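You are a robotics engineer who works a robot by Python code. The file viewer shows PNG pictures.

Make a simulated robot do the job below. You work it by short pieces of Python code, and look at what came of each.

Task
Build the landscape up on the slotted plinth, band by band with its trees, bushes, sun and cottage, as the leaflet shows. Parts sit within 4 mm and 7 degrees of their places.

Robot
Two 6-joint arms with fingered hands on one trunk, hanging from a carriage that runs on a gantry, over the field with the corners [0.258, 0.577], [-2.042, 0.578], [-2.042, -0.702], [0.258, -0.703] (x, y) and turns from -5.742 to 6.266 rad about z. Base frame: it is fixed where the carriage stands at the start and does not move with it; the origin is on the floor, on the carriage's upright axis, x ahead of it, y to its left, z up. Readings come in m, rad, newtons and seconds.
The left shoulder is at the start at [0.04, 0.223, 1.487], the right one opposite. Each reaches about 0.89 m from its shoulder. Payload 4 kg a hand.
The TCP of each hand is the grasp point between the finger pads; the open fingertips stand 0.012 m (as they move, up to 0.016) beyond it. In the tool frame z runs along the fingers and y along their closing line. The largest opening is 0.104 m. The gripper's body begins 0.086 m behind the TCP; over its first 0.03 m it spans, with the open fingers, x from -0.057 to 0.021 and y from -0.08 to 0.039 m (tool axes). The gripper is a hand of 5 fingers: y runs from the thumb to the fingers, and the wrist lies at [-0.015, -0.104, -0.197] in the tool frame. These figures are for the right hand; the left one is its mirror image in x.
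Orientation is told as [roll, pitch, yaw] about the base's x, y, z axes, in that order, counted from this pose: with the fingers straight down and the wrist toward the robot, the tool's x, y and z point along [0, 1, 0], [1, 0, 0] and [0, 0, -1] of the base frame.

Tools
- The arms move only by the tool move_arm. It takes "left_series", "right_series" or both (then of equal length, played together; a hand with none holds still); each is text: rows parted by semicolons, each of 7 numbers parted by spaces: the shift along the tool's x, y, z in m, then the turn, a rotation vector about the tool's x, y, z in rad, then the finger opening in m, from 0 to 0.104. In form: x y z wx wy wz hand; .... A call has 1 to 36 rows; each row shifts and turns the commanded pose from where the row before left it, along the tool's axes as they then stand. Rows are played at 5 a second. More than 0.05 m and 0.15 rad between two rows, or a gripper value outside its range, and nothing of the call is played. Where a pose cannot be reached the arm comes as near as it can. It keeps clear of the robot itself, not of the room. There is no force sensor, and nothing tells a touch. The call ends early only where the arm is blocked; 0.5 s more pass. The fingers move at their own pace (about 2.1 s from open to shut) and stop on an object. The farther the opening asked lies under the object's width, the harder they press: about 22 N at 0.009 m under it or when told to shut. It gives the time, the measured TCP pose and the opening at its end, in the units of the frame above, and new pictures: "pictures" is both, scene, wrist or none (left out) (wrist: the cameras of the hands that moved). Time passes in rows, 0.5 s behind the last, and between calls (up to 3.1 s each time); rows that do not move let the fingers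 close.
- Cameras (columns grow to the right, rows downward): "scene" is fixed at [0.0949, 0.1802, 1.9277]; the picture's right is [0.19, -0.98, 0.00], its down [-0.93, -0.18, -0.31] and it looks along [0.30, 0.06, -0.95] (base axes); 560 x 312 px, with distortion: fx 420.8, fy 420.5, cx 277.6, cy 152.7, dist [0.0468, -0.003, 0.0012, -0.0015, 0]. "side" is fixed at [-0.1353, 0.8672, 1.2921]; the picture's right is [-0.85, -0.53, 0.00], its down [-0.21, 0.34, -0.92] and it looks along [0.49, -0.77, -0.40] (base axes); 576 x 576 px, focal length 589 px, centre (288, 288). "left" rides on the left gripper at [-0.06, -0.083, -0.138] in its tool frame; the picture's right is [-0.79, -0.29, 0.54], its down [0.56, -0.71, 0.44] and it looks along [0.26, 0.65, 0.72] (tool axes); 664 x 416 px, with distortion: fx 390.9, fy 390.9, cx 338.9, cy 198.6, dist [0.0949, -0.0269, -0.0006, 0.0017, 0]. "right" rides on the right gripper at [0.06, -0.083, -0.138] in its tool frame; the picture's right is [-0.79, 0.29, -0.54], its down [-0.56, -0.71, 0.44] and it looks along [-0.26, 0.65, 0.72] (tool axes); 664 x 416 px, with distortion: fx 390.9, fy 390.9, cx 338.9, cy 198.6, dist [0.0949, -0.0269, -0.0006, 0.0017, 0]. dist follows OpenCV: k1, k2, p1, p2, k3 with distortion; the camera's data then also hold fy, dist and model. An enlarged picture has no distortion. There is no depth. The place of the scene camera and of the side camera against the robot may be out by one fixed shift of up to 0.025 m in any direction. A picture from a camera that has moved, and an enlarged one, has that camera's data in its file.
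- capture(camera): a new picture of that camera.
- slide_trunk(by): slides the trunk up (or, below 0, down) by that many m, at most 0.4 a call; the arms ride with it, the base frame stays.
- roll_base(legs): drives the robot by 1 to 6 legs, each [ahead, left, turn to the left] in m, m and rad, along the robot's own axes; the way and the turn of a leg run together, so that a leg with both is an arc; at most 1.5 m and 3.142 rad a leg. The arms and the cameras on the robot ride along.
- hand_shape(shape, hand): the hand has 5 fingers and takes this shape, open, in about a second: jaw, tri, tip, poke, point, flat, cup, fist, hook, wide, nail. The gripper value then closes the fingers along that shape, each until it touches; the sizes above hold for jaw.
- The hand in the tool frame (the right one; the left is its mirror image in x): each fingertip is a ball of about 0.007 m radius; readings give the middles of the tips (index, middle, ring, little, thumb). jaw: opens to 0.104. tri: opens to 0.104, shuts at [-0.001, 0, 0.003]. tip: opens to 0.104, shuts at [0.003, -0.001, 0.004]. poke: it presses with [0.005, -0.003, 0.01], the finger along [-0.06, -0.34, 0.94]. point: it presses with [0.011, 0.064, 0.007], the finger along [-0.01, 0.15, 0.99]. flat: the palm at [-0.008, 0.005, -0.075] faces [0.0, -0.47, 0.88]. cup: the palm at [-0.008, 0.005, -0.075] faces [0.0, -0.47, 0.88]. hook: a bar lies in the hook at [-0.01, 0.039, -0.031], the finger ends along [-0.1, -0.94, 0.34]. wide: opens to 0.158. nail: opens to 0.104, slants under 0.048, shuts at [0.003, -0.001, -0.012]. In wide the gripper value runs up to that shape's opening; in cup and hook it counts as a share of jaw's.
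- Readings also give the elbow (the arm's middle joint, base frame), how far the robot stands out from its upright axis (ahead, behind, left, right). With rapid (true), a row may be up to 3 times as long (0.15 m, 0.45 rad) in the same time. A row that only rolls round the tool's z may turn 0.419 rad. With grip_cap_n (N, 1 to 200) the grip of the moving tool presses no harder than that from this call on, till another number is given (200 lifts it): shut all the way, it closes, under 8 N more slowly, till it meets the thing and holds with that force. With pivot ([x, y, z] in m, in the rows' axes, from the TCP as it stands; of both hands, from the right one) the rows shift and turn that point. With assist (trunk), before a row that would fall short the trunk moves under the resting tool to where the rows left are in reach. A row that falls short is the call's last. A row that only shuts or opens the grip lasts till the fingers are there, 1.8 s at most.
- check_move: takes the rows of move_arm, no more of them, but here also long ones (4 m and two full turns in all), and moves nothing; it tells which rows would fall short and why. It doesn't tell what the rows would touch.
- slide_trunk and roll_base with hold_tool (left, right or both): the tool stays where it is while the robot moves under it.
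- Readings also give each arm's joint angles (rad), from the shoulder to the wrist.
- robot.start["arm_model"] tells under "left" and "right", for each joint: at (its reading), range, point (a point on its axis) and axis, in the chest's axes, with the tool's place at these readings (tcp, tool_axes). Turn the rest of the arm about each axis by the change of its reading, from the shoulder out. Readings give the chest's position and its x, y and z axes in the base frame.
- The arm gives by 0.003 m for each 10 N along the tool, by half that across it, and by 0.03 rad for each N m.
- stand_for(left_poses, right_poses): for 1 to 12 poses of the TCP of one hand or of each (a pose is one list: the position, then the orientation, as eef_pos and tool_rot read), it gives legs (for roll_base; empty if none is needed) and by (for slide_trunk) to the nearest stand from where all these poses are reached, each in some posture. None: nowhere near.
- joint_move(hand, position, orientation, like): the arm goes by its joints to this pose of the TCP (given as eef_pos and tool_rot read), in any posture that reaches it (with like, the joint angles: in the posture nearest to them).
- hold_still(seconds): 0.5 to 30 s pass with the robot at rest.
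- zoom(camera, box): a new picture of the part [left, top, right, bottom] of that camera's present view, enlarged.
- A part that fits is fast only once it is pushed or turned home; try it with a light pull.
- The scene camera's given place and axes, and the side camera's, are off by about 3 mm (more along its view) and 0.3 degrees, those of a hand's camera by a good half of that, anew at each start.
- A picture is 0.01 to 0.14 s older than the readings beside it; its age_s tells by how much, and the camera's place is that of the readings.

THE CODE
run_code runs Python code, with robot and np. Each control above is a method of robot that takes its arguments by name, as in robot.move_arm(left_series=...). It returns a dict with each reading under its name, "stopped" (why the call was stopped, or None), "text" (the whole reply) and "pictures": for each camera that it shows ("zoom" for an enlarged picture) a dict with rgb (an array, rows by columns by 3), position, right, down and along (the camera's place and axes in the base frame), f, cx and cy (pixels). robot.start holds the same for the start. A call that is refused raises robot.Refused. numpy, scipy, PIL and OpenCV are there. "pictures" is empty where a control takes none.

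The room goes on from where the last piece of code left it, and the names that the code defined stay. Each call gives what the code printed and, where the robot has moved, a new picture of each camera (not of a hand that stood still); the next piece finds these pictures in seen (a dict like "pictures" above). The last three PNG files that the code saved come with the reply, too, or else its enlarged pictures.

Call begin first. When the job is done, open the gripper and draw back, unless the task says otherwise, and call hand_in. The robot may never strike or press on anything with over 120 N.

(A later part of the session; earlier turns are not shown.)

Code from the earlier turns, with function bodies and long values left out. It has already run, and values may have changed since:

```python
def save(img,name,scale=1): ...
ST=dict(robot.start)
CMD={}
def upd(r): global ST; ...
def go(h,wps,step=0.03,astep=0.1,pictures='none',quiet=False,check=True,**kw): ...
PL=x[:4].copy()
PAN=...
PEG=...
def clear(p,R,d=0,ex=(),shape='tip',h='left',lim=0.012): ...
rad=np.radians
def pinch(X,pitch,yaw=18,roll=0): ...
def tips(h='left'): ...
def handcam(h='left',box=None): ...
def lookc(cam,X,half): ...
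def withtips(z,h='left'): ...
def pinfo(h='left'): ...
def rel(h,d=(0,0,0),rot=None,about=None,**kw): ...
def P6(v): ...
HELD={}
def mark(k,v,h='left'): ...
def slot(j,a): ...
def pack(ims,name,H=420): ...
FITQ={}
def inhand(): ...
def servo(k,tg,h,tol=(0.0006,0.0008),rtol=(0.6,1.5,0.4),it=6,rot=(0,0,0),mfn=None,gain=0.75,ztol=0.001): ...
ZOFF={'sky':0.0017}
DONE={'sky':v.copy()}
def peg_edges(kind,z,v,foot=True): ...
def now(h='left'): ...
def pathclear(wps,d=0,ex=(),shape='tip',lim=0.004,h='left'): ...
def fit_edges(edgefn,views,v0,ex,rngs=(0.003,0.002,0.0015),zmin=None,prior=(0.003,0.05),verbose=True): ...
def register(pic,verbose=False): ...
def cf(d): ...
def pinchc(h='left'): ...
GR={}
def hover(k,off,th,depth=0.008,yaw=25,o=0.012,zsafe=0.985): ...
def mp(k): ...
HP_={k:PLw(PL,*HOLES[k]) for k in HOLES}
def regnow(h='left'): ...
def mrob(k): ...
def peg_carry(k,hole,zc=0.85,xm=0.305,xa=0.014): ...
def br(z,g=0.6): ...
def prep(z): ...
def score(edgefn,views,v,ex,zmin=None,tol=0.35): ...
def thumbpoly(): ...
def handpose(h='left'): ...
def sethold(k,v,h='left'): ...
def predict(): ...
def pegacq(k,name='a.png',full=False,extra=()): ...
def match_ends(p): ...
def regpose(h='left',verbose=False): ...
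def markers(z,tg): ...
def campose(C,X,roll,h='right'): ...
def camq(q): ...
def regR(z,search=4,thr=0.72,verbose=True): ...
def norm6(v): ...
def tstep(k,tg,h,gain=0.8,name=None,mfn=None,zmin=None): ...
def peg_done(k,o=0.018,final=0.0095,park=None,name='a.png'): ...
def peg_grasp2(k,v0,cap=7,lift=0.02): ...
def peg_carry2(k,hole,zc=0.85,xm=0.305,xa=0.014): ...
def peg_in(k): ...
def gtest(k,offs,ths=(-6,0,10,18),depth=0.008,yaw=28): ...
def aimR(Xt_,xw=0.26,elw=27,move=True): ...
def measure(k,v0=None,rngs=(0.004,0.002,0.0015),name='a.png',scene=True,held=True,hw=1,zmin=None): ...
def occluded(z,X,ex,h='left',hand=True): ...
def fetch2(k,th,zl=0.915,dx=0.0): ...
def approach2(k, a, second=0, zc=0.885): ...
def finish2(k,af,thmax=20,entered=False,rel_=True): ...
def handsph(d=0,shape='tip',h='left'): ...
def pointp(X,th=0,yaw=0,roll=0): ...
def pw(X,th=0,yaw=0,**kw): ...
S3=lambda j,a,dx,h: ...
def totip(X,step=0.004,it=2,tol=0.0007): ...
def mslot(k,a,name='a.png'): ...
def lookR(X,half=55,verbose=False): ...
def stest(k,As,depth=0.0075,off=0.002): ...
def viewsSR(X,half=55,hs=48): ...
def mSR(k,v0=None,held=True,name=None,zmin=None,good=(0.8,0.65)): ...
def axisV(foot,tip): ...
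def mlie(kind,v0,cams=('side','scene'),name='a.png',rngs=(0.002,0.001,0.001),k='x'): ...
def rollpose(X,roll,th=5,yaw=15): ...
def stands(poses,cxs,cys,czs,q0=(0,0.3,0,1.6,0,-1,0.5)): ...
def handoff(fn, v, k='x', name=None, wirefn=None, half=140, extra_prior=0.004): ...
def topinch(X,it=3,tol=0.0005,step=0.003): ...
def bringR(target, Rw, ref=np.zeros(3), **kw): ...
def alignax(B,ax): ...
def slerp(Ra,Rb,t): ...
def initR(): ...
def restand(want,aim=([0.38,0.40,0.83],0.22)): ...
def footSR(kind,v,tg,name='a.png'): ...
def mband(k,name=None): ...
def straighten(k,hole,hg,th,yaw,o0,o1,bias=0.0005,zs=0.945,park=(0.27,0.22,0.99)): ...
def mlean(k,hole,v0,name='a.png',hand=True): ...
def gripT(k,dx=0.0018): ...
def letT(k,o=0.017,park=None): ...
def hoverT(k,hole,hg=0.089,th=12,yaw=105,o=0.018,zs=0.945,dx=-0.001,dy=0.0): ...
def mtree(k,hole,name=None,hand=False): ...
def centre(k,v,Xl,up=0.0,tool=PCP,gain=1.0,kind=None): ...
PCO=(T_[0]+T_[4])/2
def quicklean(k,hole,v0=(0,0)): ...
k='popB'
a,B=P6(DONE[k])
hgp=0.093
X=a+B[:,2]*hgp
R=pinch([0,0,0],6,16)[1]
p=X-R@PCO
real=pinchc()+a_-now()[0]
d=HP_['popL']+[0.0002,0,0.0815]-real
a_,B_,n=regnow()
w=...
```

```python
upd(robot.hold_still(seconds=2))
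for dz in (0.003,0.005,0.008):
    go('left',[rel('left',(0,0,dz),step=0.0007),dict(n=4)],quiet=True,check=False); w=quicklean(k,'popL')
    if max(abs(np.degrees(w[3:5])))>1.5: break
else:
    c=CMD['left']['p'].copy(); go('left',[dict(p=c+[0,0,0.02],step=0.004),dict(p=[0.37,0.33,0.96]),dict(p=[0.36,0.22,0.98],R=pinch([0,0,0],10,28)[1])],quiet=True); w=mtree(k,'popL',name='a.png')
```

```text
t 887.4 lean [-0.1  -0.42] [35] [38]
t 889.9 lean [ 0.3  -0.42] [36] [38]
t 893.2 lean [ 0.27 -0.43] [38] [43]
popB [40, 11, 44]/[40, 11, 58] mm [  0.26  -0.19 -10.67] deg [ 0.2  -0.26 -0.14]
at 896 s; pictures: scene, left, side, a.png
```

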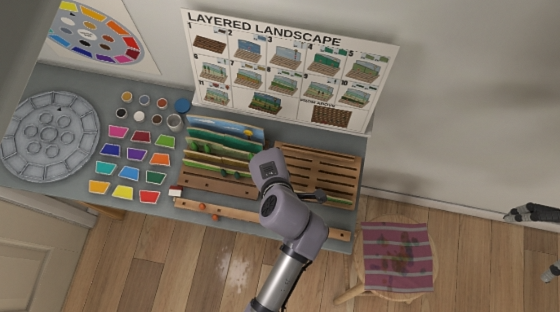

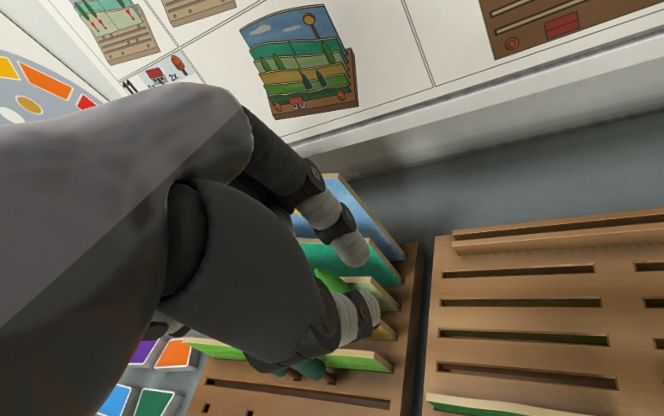

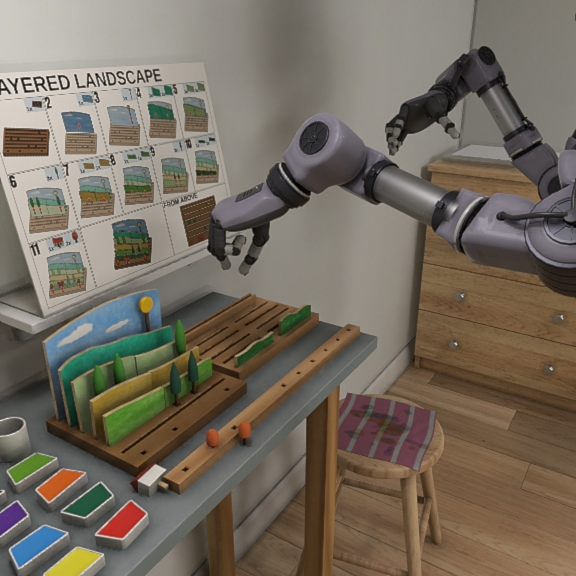

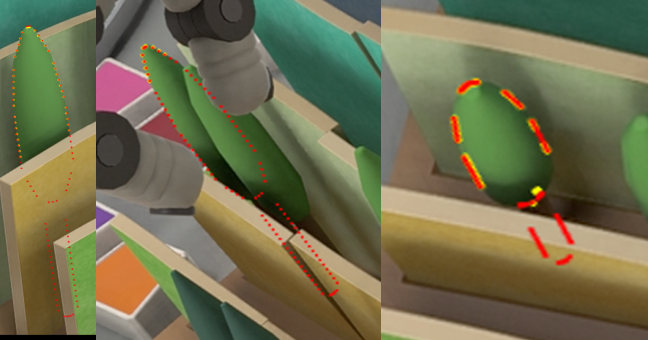

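```python
go('left',[dict(p=[0.38,0.14,1.04])],quiet=True)
restand([-0.205,-0.225,1.275],aim=([0.36,0.39,0.83],0.15))
stest('L5',(63,)); stest('R5',(60,))
k='L5'; hover(k,0.002,16,depth=0.0075,yaw=28,o=0.012,zsafe=0.95)
a_,B_,n=regnow(); e=(a_-now()[0]); print(e*1000,n)
X=GR['X']+[0,0,0.012]; pack([withtips(lookc('side',X,48)),withtips(lookR(X))],'a.png',380)
```

```text
None
[-0.2058, -0.2262, 1.2739] [-0.2076, -0.2285, -0.003]
right q [ 0.35 -0.08  0.    2.3   1.1  -1.88  0.48] tcp [ 0.212 -0.258  1.095] cam [ 0.163 -0.372  1.214] [-0.23 -0.05]
None [0.344, -0.087, 0.0, 2.302, 1.094, -1.883, 0.471] [-0.2061, -0.2262, 1.2739]
left t=901.4 pos [0.2848 0.1694 0.9707] rpy [-0.082 -0.156  0.496] open 0.0106 | meas-cmd mm [-1.6 -1.2 -1.9] mrad [ 0.5 -2.7  0.7]
regR 3 [ 0.6  0.7  0.3 -3.4 -9.7 -3.5] res 0.08 0.13
regR 3 [ 0.   0.4  0.  -0.5 -0.9  0.4] res 0.04 0.13
L5 a=63 entry: 2:L3 1.7 4:L3 3.3 6:L3 5.0 | seat: 15:L3 -1.2 20:plinth 0.5 25:plinth -0.5 30:plinth -1.4
R5 a=60 entry: 2:L3 2.9 4:L3 4.4 6:L3 6.0 | seat: 15:L3 -1.0 20:L3 1.0 25:L3 2.8 30:plinth 3.0
grasp clearance {'rack': (1.0, 'thumb')}
path clearance {}
at err mm [-0.  -0.3 -0.4]
pinch centre [350.2977 190.6894 853.0884] line [25.0919  5.7682  6.016 ] len 26.4 yaw 12.9 elev 13.2
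reg 0 5 0 0 [-0.2  0.9  1.4 -0.6 -0.9  0.2] med mm 0.06 []
[-0.2468  0.8805  1.4026] 5
at 905 s; pictures: scene, right, left, side, a.png
```

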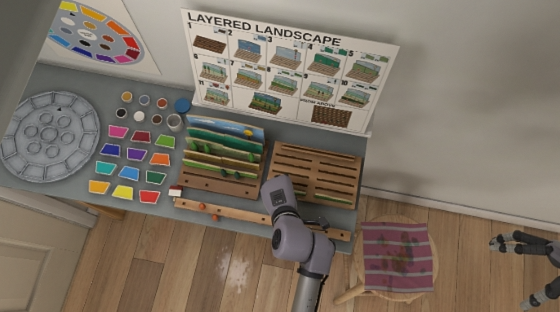

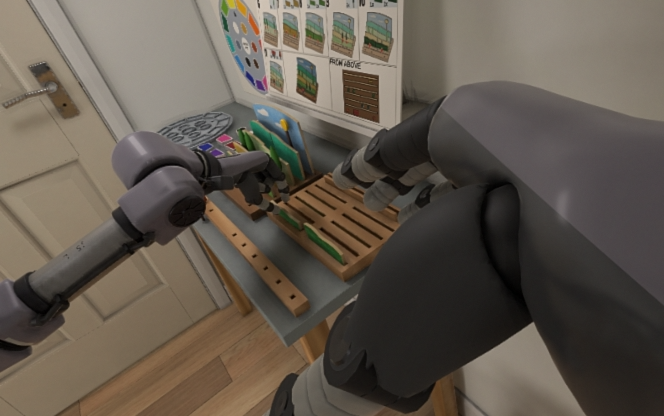

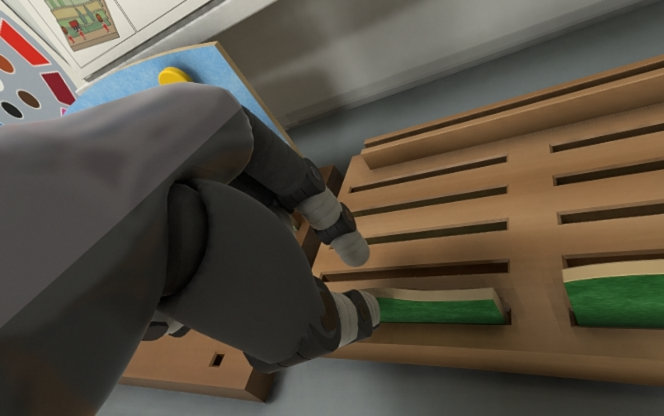

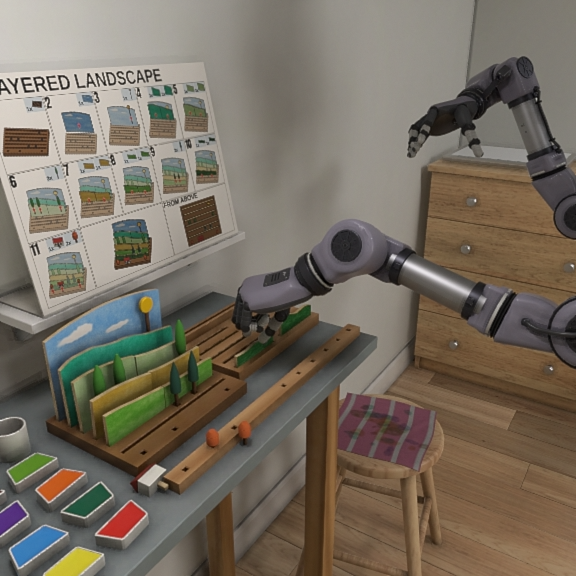

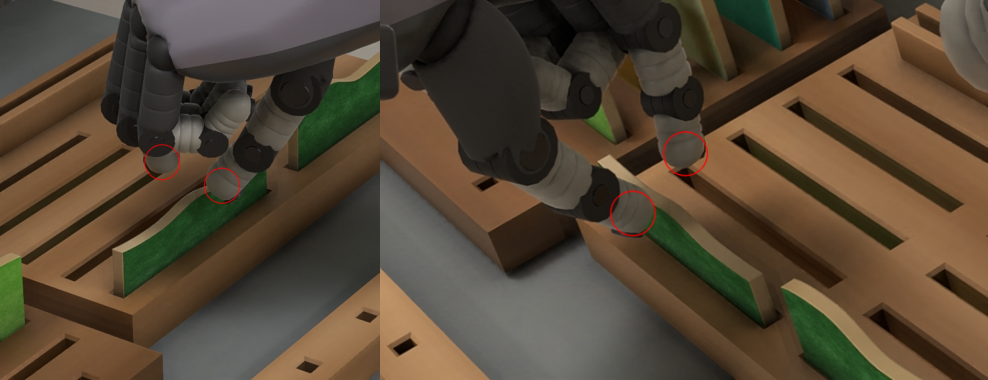

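```python
GR['p']=GR['p']+[0.0003,0,0.0003]; GR['depth']=0.0065
v=fetch2(k,16,zl=0.86)
assert FITQ['inl']>0.7 and sum(FITQ['n'])>60
```

```text
at err mm [ 0.6 -0.6  0.1]
pinch centre [351.2594 190.3836 834.3863] line [25.0797  5.794   6.0422] len 26.4 yaw 13.0 elev 13.2
pinch centre [349.3602 191.8804 834.0923] line [15.074  -1.9426  2.4356] len 15.4 yaw -7.3 elev 9.1
pinch centre [349.5267 192.9129 884.9845] line [14.2668 -0.8843  2.4036] len 14.5 yaw -3.5 elev 9.5
edges [54, 23, 36] inliers 97% med 0.03 mm
L5 foot mm [351.34 192.05 859.58] rot deg (x,y,z) [ 2.21 -6.41 -0.7 ]
   in hand [-1.6 -6.6 28. ] [-178.     -9.52  118.56]
at 912 s; pictures: scene, left, side, b.png
```

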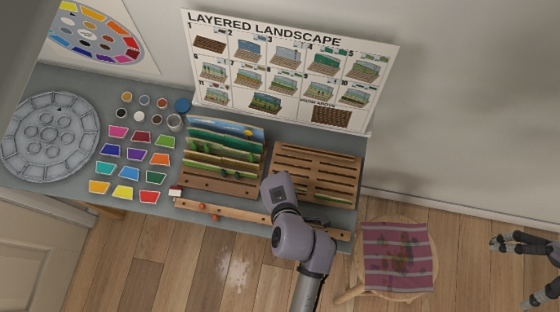

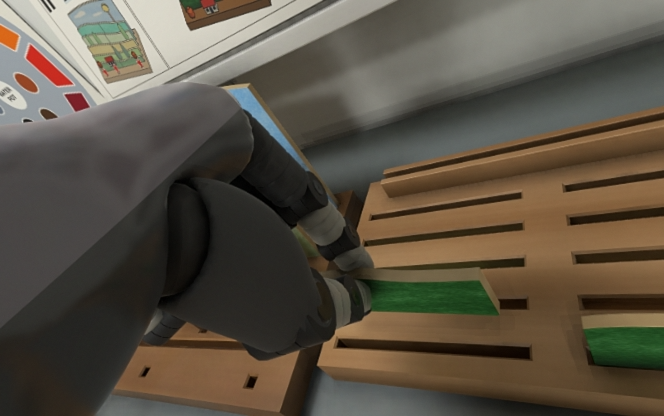

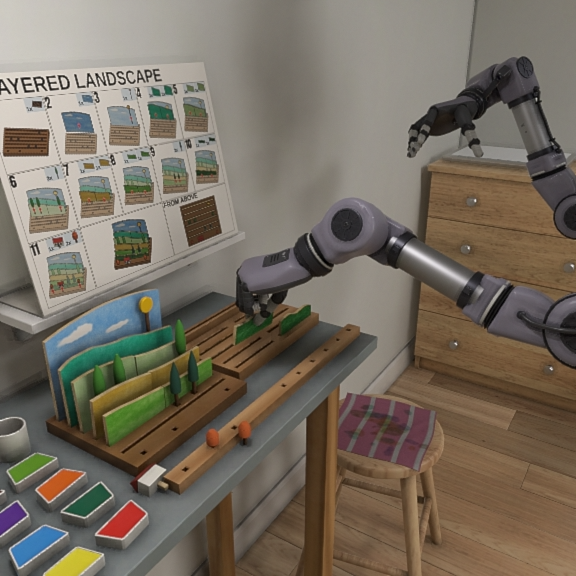

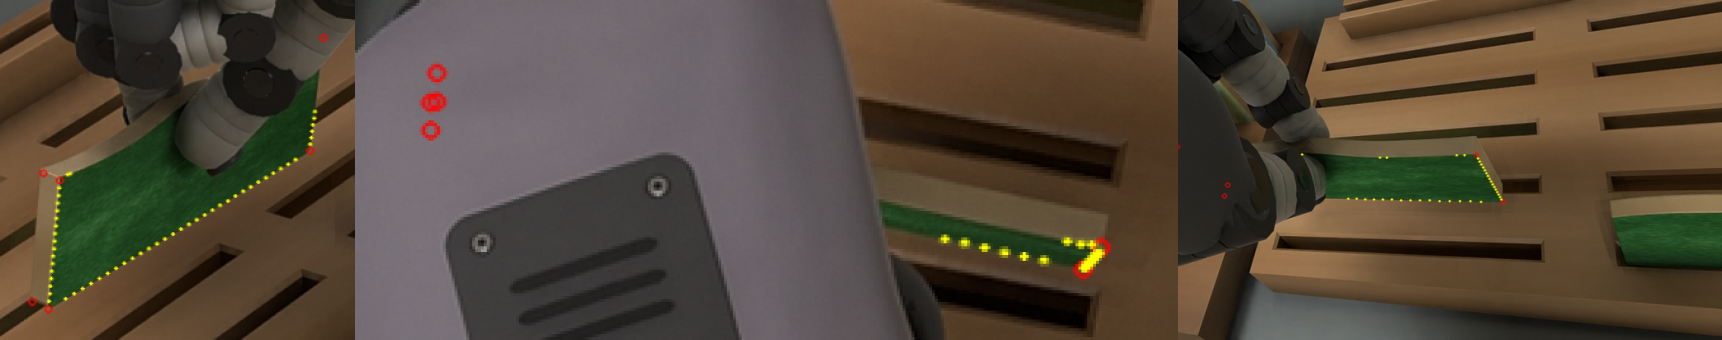

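```python
v=approach2(k,63,second=0,zc=0.86)
```

```text
entry lean 3.5, hand pitch 9.6 -> 26.6 (clear 1.0)
path clearance {}
pinch centre [338.1715 421.5303 857.8944] line [14.3793 -0.6676  1.7003] len 14.5 yaw -2.7 elev 6.7
pred foot mm [338.73 419.13 832.4 ] rot deg (x,y,z) [-0.11 -3.47  0.04]
edges [59, 30, 42, 36] inliers 94% med 0.08 mm
L5 foot mm [338.38 419.51 831.75] rot deg (x,y,z) [-0.27 -3.99  0.58]
err mm [ 0.39 -3.33  8.95] deg [-0.27 -3.99  0.44]
   in hand [-1.  -6.8 28.6] [-178.05   -8.98  118.03]
  servo mm [-0.16 -1.08  6.43] deg [-0.26 -4.17  0.48] inl 0.93
entry lean 3.0, hand pitch 8.9 -> 25.9 (clear 1.3)
  servo mm [ 0.22 -0.38  6.53] deg [ -9.76 -12.57   3.52] inl 0.84
  servo mm [0.73 2.41 4.14] deg [ 1.96 -2.5   2.76] inl 0.78
  servo mm [-0.86 -1.35  5.64] deg [5.67 1.45 2.88] inl 0.98
  servo mm [ 0.02 -0.27  5.25] deg [ 0.89 -2.52  0.3 ] inl 0.98
  servo mm [ 0.51 -0.02  4.76] deg [-0.21 -2.81  0.27] inl 0.97
  servo mm [-0.11  0.02  2.29] deg [ 0.76 -3.23 -2.46] inl 0.95
  servo mm [-0.51 -1.47  1.82] deg [ 0.23 -3.36 -0.63] inl 0.92
  servo mm [0.56 0.19 2.35] deg [ 0.14 -3.38 -0.16] inl 0.96
  servo mm [-0.19  0.58  1.37] deg [ 0.2  -3.09  0.34] inl 0.98
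   in hand [-1.9 -5.7 28.4] [-177.57   -6.09  114.04]
{'L3': (1.7, 'index')}
edges [63, 30, 41, 35] inliers 96% med 0.05 mm
L5 foot mm [345.86 423.37 824.11] rot deg (x,y,z) [ 0.2  -3.07  0.49]
err mm [-0.13  0.53  1.31] deg [ 0.2  -3.07  0.35]
at 924 s; pictures: scene, left, side, a.png
```

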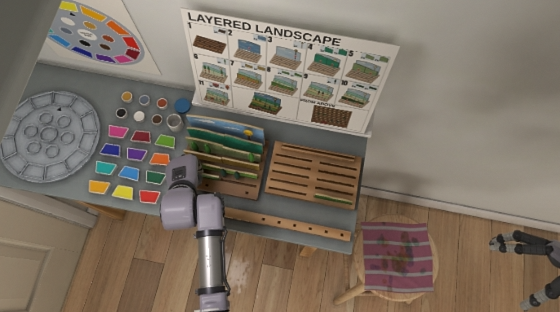

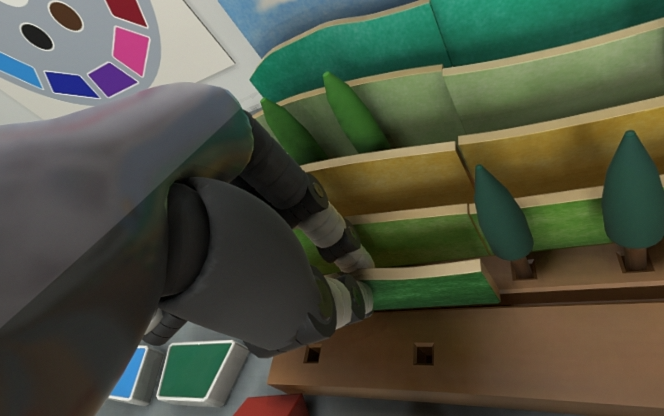

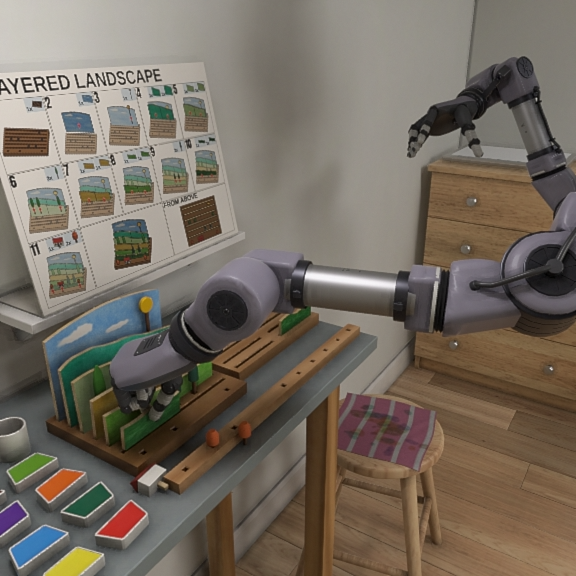

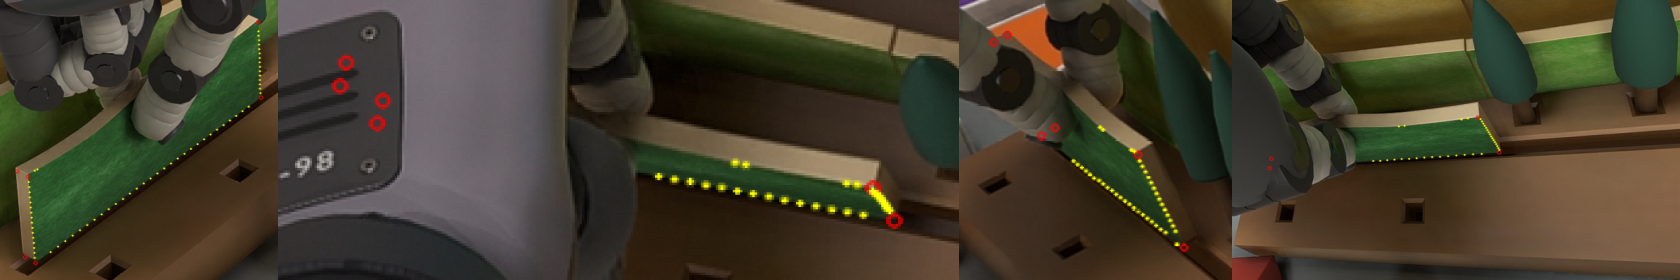

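```python
tg=GR['tg']
v=servo(k,tg,0.0016,rot=(0,-rad(6),0),mfn=mp(k),rtol=(0.6,1.2,0.6),tol=(0.00045,0.002),it=5); inhand(); print(cf(clear(*now(),-2,ex=[k],lim=0.008)))
if FITQ['inl']>0.85 and abs(v[0]-tg[0])<0.0005: w=finish2(k,63.5,thmax=20)
```

```text
servo mm [-0.29  0.25  1.68] deg [ 0.22 -5.37  0.51] inl 0.96
   in hand [-2.  -5.5 28.9] [-177.5    -6.31  113.9 ]
{'L3': (4.0, 'index')}
entered mm [-0.03  0.87 -4.81] deg [-0.12 -4.79  0.1 ]
inl 0.99 [23, 12, 15, 17]
   in hand [-1.7 -6.3 27.3] [-177.75   -6.89  114.33]
extra pitch 13.2 clear {'L3': (1.2, 'index'), 'plinth': (2.4, 'thumb')}
seated mm [  0.16   0.15 -11.03] deg [ 0.13 -1.22 -0.16]
inl 0.96 [12, 11, 15, 15]
left t=928.7 pos [0.3447 0.4257 0.8379] rpy [-0.185 -0.301  0.454] open 0.0 | meas-cmd mm [-0.9 -1.9  1.4] mrad [-0.8 -0.8  1.3]
pinch centre [347.2455 424.341  836.0128] line [26.503   5.172   7.3581] len 28.0 yaw 11.0 elev 15.2
path clearance {'L3': (-1.1, 'index')}
left hand would fall short: row 14 (row 14: the arm can't take that pose from this posture; short by 0.006 m and 0.0 rad; another posture of the arm reaches the last pose; with assist the robot looks for a place from which the rows are in reach)
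left fingertips at the last pose, as now bent (base frame): [[0.385, 0.197, 0.984], [0.353, 0.205, 1.03], [0.342, 0.217, 1.037], [0.331, 0.23, 1.041], [0.357, 0.191, 0.981]]
Traceback (most recent call last):
  File "code227", line 3, in <module>
    if FITQ['inl']>0.85 and abs(v[0]-tg[0])<0.0005: w=finish2(k,63.5,thmax=20)
                                                      ~~~~~~~^^^^^^^^^^^^^^^^^
  File "code138", line 7, in finish2
    return release(k,tgf) if rel_ else v
           ~~~~~~~^^^^^^^
  File "code79", line 5, in release
    pathclear(wps,3,ex=[k]); go('left',wps,quiet=True)
                             ~~^^^^^^^^^^^^^^^^^^^^^^^
  File "code12", line 11, in go
    raise RuntimeError('would fall short')
RuntimeError: would fall short
at 931 s; pictures: scene, left, side, 2788_zoom.png, 2789_zoom.png, 2790_zoom.png
```

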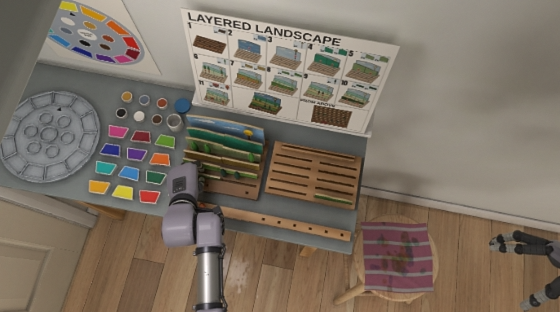

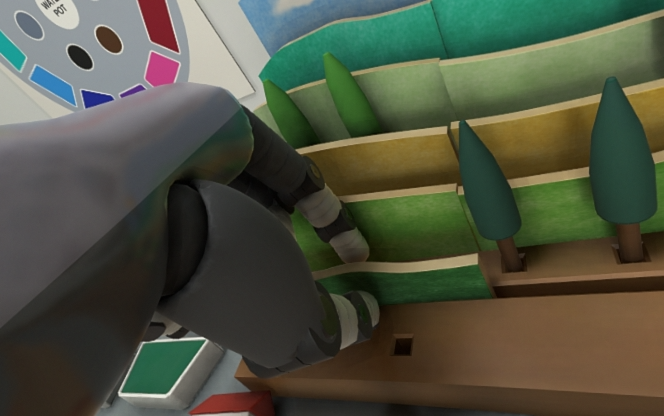

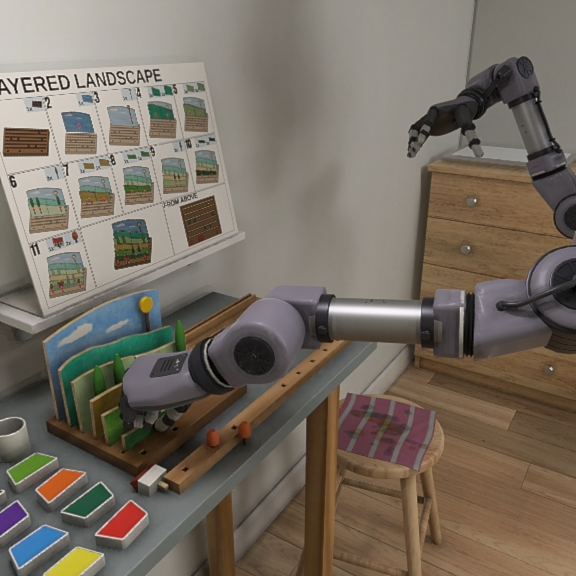

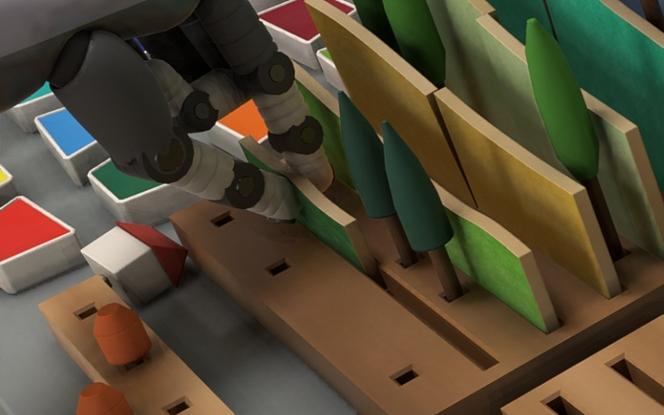

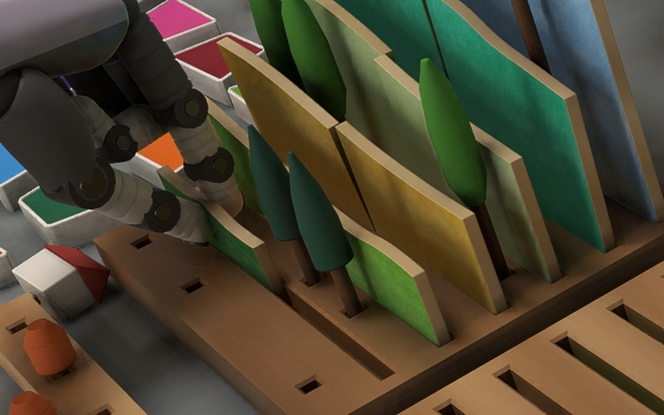

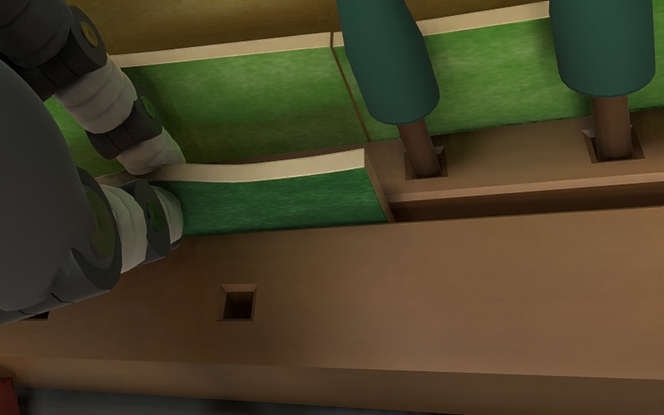

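```python
def retreat(park=(0.33,0.20,0.96)):
    p=CMD['left']['p'].copy(); wps=[dict(p=p+[-0.0005,0,0.017],step=0.004),dict(p=p+[-0.012,0,0.036],step=0.008),dict(p=[p[0]-0.025,p[1],0.915],step=0.015),dict(p=[0.325,0.33,0.945],step=0.03),dict(p=park,step=0.035,R=pinch([0,0,0],10,28)[1])]
    pathclear(wps,3,ex=[GR['k']],lim=0.01); go('left',wps,quiet=True); HELD['k']=None
def release(k,tg,o=0.013,back=0.0012,name='a.png',others=()):
    v=HELD['v']; go('left',[dict(o=0.007,n=1)],quiet=True,check=False); go('left',[rel('left',(-back,0,0.0005),o=o,n=1),dict(n=1)],quiet=True,check=False); pinfo()
    PAN[k]=(tg[0],tg[1],PAN[k][2]); ZOFF[k]=0.002; retreat(); return mband(k,name=name)
retreat(); a=mslot('L5',63.5); print(a)
r=upd(robot.hand_shape(shape='point',hand='left')); CMD['left']['o']=ST['left_opening']; go('left',[dict(n=4)],quiet=True,check=False); print(ST['left_fingertips'])
PP=[pointp(S3(5,a_,0,h_)) for a_,h_ in ((110,0.11),(40,0.07),(2,0.05),(2,0.011),(60,0.011),(103,0.011),(95,0.06))]
stands(PP,(ST['chest position'][0],),(ST['chest position'][1],),(ST['chest position'][2],))
for p,R in PP: print(cf(clear(p,R,ex=['L5'],lim=0.015)))
```

```text
path clearance {'L3': (-1.0, 'index'), 'plinth': (3.7, 'thumb')}
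L5 free (inl 0.91 [23, 24, 27]) mm [ -0.39  96.12 -11.01] deg [-0.04 -0.1  -0.08]
63.87752600765351
[[-0.0121, 0.0626, 0.0003], [0.0104, -0.008, -0.0571], [0.026, -0.0092, -0.0625], [0.042, -0.0109, -0.0668], [-0.0184, 0.0311, -0.0266]]
-0.2059 -0.2262 1.2739 err 0.0000 q1 0.04..0.69 q2 0.86..1.14 q4 0.53..1.56 q6 -1.06..-0.92 q5 1.04..1.19 q7 -0.89..-0.01
{}
{}
{'L3': (13.9, 'index')}
{'L3': (12.3, 'index'), 'plinth': (5.5, 'index')}
{'L3': (10.9, 'index'), 'plinth': (5.5, 'index')}
{'L3': (10.8, 'index'), 'R4': (11.9, 'index'), 'firB': (6.9, 'index'), 'plinth': (5.5, 'index')}
{}
at 939 s; pictures: scene, left, side, a.png
```

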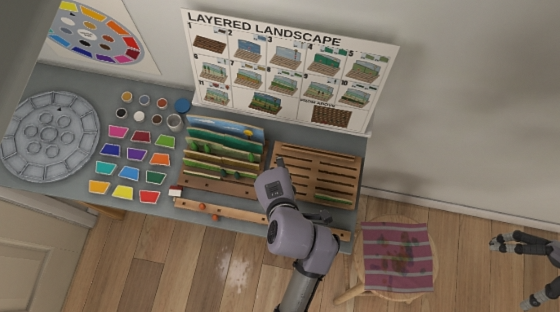

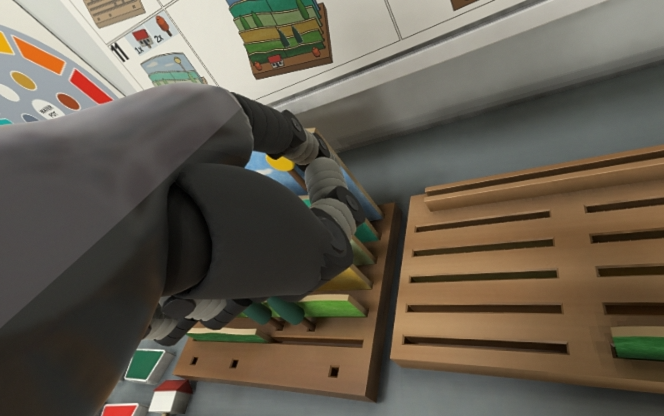

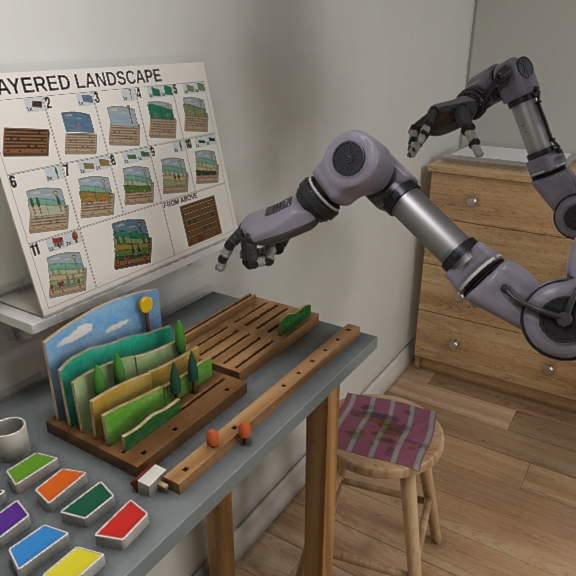

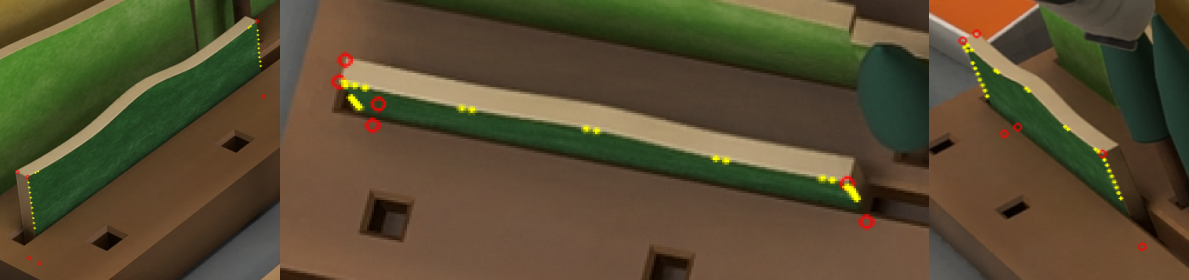

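```python
TIP=np.array(ST['left_fingertips'][0]); YW=15
wps=[pw(S3(5,150,-0.02,0.125),0,YW),pw(S3(5,90,-0.02,0.09),0,YW),pw(S3(5,30,-0.01,0.06),0,YW),pw(S3(5,1,0.0,0.045),0,YW,step=0.015)]
w=pathclear(wps+[pw(S3(5,1,0,0.011),0,YW)],lim=0.012); pathclear([pw(S3(5,1,0,0.011),0,YW),pw(S3(5,104,0.001,0.011),0,YW)][1:],ex=['L5'],lim=0.0)
go('left',wps,quiet=True); print(ST['left_joint angles']); totip(S3(5,1,0.001,0.012),step=0.008)
X=tips()[0]; z1=withtips(lookc('side',X,48))
go('left',rel('left',(0,-0.031,0),step=0.003),quiet=True); print('tip',(tips()[0]-slot(5,0))*1000)
a=mslot('L5',88.5); print(a); save(z1,'b.png',0.6)
```

```text
path clearance {'L5': (6.4, 'index'), 'plinth': (5.8, 'index')}
path clearance {'firA': (-4.6, 'index'), 'firB': (-7.3, 'index')}
[0.274, 0.948, 0.0, 1.127, 0.974, -0.932, -0.12]
tip err [-0.1 -0.4 -0.7]
tip [  0.9587 -31.2946  12.1731]
L5 free (inl 0.96 [0, 23, 25]) mm [ -0.49  71.87 -11.07] deg [-0.26  0.34  0.11]
88.12862546968425
at 947 s; pictures: scene, left, side, a.png, b.png
```

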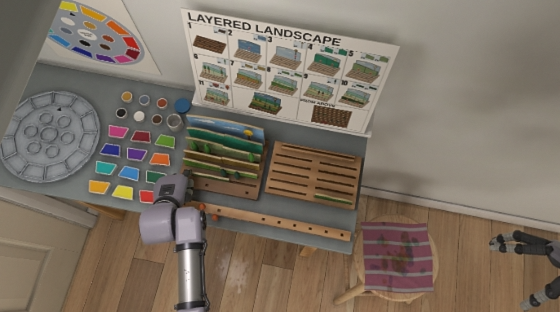

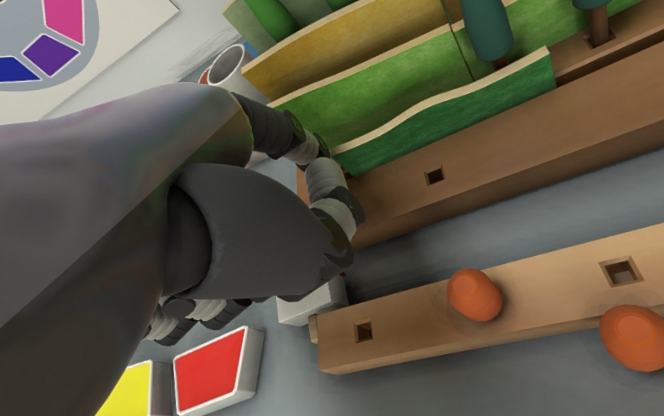

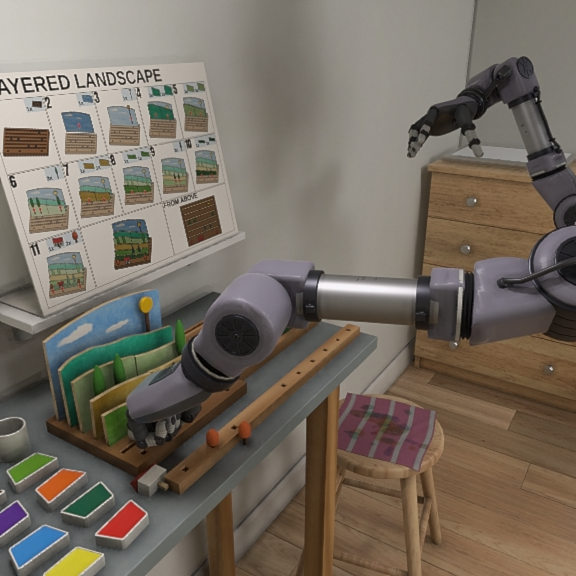

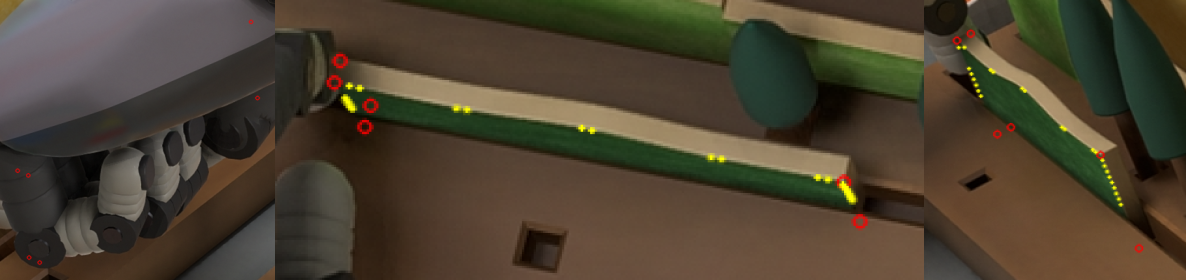

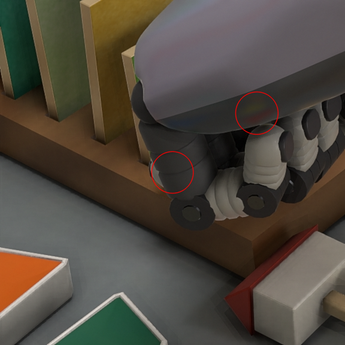

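```python
w=pathclear([rel('left',(0,-0.073,0))],ex=['L5'],lim=0.012); assert min(a_ for a_,_ in w.values())>2
go('left',rel('left',(0,-0.035,0),step=0.003),quiet=True); print('tip',(tips()[0]-slot(5,0))*1000); a=mslot('L5',123,name=None); print(a)
assert abs(a-123)<3
ex_=0.0008-(tips()[0][0]-slot(5,60)[0])
go('left',rel('left',(ex_,-(156-a)/1000,0),step=0.003),quiet=True); print('tip',(tips()[0]-slot(5,0))*1000); a=mslot('L5',156); print(a)
```

```text
path clearance {'L3': (11.8, 'index'), 'plinth': (6.5, 'index'), 'firB': (8.2, 'index')}
tip [  0.3261 -67.1346  10.9958]
L5 free (inl 0.96 [0, 23, 22]) mm [ -0.43  37.01 -11.19] deg [-0.26  0.3   0.15]
122.99129701872974
tip [   0.2389 -100.0364   11.5424]
L5 free (inl 0.96 [0, 26, 24]) mm [ -0.38   2.81 -10.91] deg [-0.15  0.51  0.03]
157.19252291374804
at 953 s; pictures: scene, left, side, a.png
```

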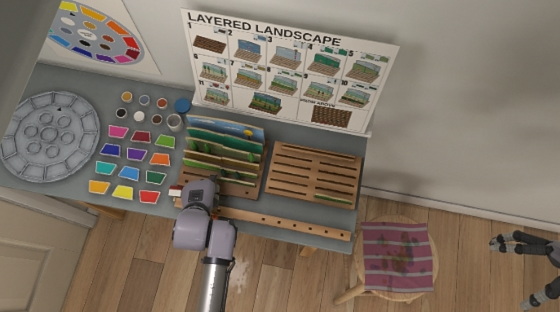

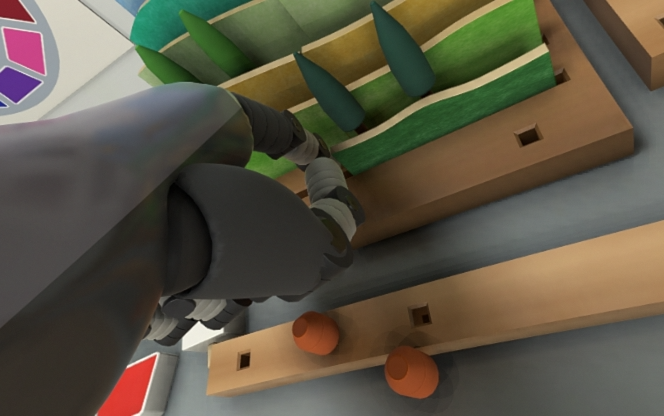

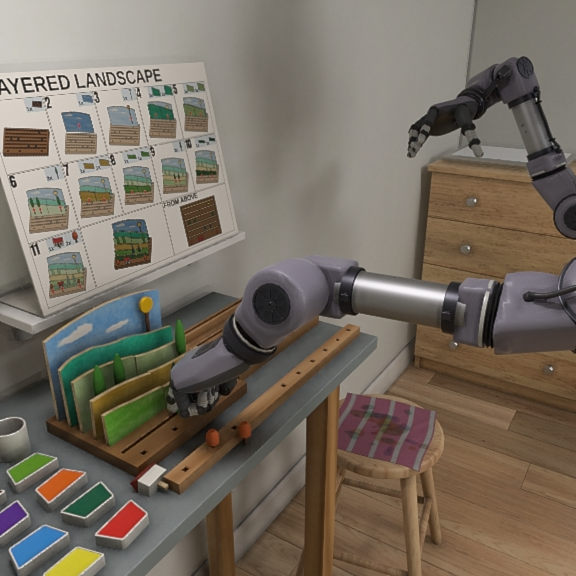

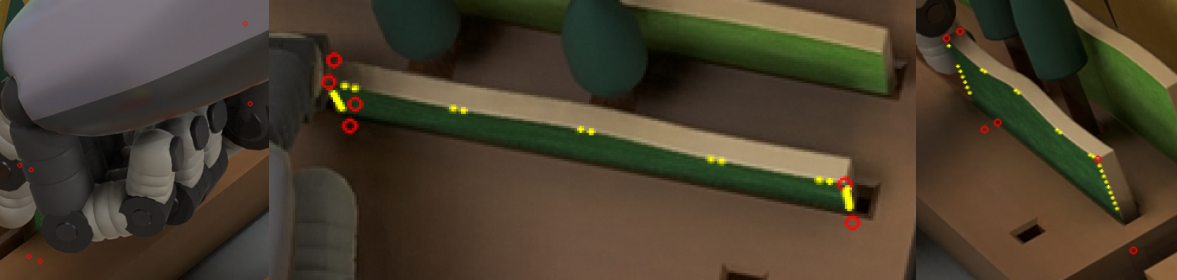

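```python
for i in range(3):
    if a>160.1: break
    go('left',[rel('left',(0,-(160.5-a)/1000*0.9,0),step=0.001,n=2)],quiet=True,check=False); a=mslot('L5',160,name=None); print(a)
c=CMD['left']['p'].copy(); wps=[dict(p=c+[0,0.008,0],step=0.003),dict(p=c+[-0.005,0.012,0.03],step=0.008),dict(p=c+[-0.015,0.005,0.09],step=0.02),dict(p=[0.31,0.30,0.95]),dict(p=[0.33,0.17,0.96],R=pinch([0,0,0],10,28)[1])]
pathclear(wps,ex=['L5'],lim=0.01); go('left',wps,quiet=True)
r=upd(robot.hand_shape(shape='tip',hand='left')); CMD['left']['o']=0.1; go('left',[dict(o=0.012,n=3)],quiet=True); pinfo()
a=mslot('L5',160.4); print(a)
```

```text
L5 free (inl 0.98 [0, 27, 23]) mm [ -0.52  -0.16 -10.93] deg [-0.09  1.1  -0.05]
160.15521550744893
path clearance {'plinth': (6.5, 'index')}
pinch centre [332.5623 166.4494 955.5687] line [26.2561  6.8669  3.6031] len 27.4 yaw 14.7 elev 7.6
L5 free (inl 0.91 [23, 27, 28]) mm [  0.14  -0.57 -11.  ] deg [-0.1  -0.22 -0.07]
160.56781140432136
at 962 s; pictures: scene, left, side, a.png
```

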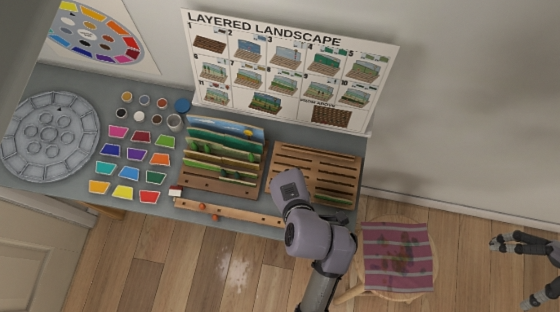

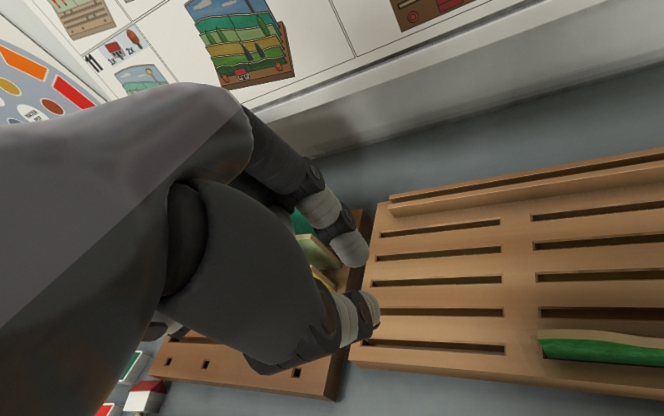

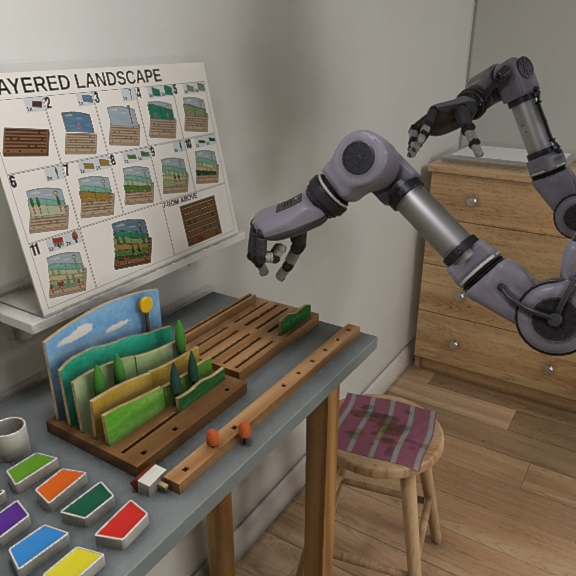

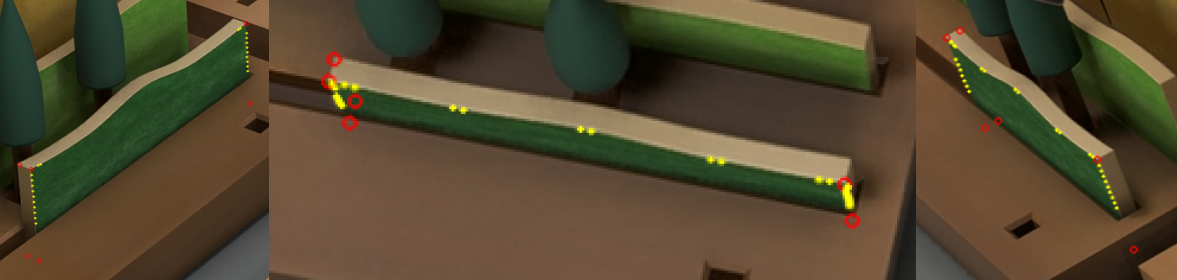

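```python
def mp(k):
    def f():
        v0=predict(); H=dict(HELD); v=measure(k,name=None,rngs=(0.004,0.002,0.0015)); s=FITQ['inl']*sum(FITQ['n']); q=dict(FITQ)
        if FITQ['inl']<0.88 or max(abs(np.degrees(v[3:]-v0[3:])))>3:
            w=measure(k,v0=v0,name=None,rngs=(0.002,0.0015,0.001))
            if FITQ['inl']*sum(FITQ['n'])>s: v=w
            else: FITQ.update(q); mark(k,v)
        return v
    return f
k='R5'; hover(k,0.004,15,depth=0.0075,yaw=28,o=0.012,zsafe=0.95)
a_,B_,n=regnow(); e=(a_-now()[0]); print(e*1000,n); assert max(abs(e))<0.0025
v=fetch2(k,15,zl=0.86)
assert FITQ['inl']>0.7 and sum(FITQ['n'])>60
v=approach2(k,60.2,second=-1,zc=0.86)
```

```text
grasp clearance {}
path clearance {}
at err mm [-0.6  0.5 -0.1]
pinch centre [349.1689  70.9375 858.817 ] line [25.8444  6.8863  5.8451] len 27.4 yaw 14.9 elev 12.3
reg 0 10 0 0 [ 0.3  1.2  0.7 -0.7  0.2 -0.4] med mm 0.04 []
[0.3315 1.2419 0.6699] 10
at err mm [0.2 0.8 0.2]
pinch centre [350.0021  71.2355 839.5982] line [25.843   6.8922  5.8445] len 27.4 yaw 14.9 elev 12.3
pinch centre [349.9256  70.8756 840.8435] line [14.0264  1.0104  2.5136] len 14.3 yaw 4.1 elev 10.1
pinch centre [348.9297  71.1961 889.3614] line [14.0298  1.0027  2.4978] len 14.3 yaw 4.1 elev 10.1
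edges [55, 15, 37] inliers 92% med 0.06 mm
R5 foot mm [352.81  67.51 859.33] rot deg (x,y,z) [ 0.72 -7.38 -1.88]
   in hand [-4.6 -6.7 32.3] [-179.43   -7.58  119.96]
entry lean 3.5, hand pitch 7.6 -> 25.6 (clear 1.1)
path clearance {}
pinch centre [337.2532 431.2923 860.5821] line [13.6188  1.4496  1.3141] len 13.8 yaw 6.1 elev 5.5
pred foot mm [338.54 426.59 830.09] rot deg (x,y,z) [ 0.23 -3.42  0.23]
edges [51, 31, 47, 39] inliers 94% med 0.08 mm
R5 foot mm [339.22 425.9  830.2 ] rot deg (x,y,z) [-1.03 -5.27  3.33]
err mm [ 1.23 -1.74  7.4 ] deg [-1.03 -5.27  3.19]
   in hand [-5.6 -6.4 32.3] [179.9   -5.69 116.87]
  servo mm [ 0.47 -1.63  5.25] deg [-0.34 -3.95  0.44] inl 0.95
  servo mm [ 0.41 -0.07  7.09] deg [-0.41 -3.66  0.39] inl 0.95
  servo mm [0.15 0.09 6.55] deg [-0.53 -3.56  0.34] inl 0.95
entry lean 3.0, hand pitch 6.0 -> 23.0 (clear 1.1)
  servo mm [-0.61  0.21  5.25] deg [-0.44 -3.72  0.38] inl 0.97
  servo mm [-0.35  0.42  2.57] deg [-0.39 -3.67  0.46] inl 0.97
   in hand [-6.8 -7.2 30.6] [-179.96   -5.75  116.56]
{'L3': (4.3, 'index')}
edges [63, 32, 46, 39] inliers 96% med 0.06 mm
R5 foot mm [345.5  426.18 825.49] rot deg (x,y,z) [-0.34 -3.59  0.64]
err mm [-0.48  0.54  2.69] deg [-0.34 -3.59  0.5 ]
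at 981 s; pictures: scene, left, side, b.png, a.png
```

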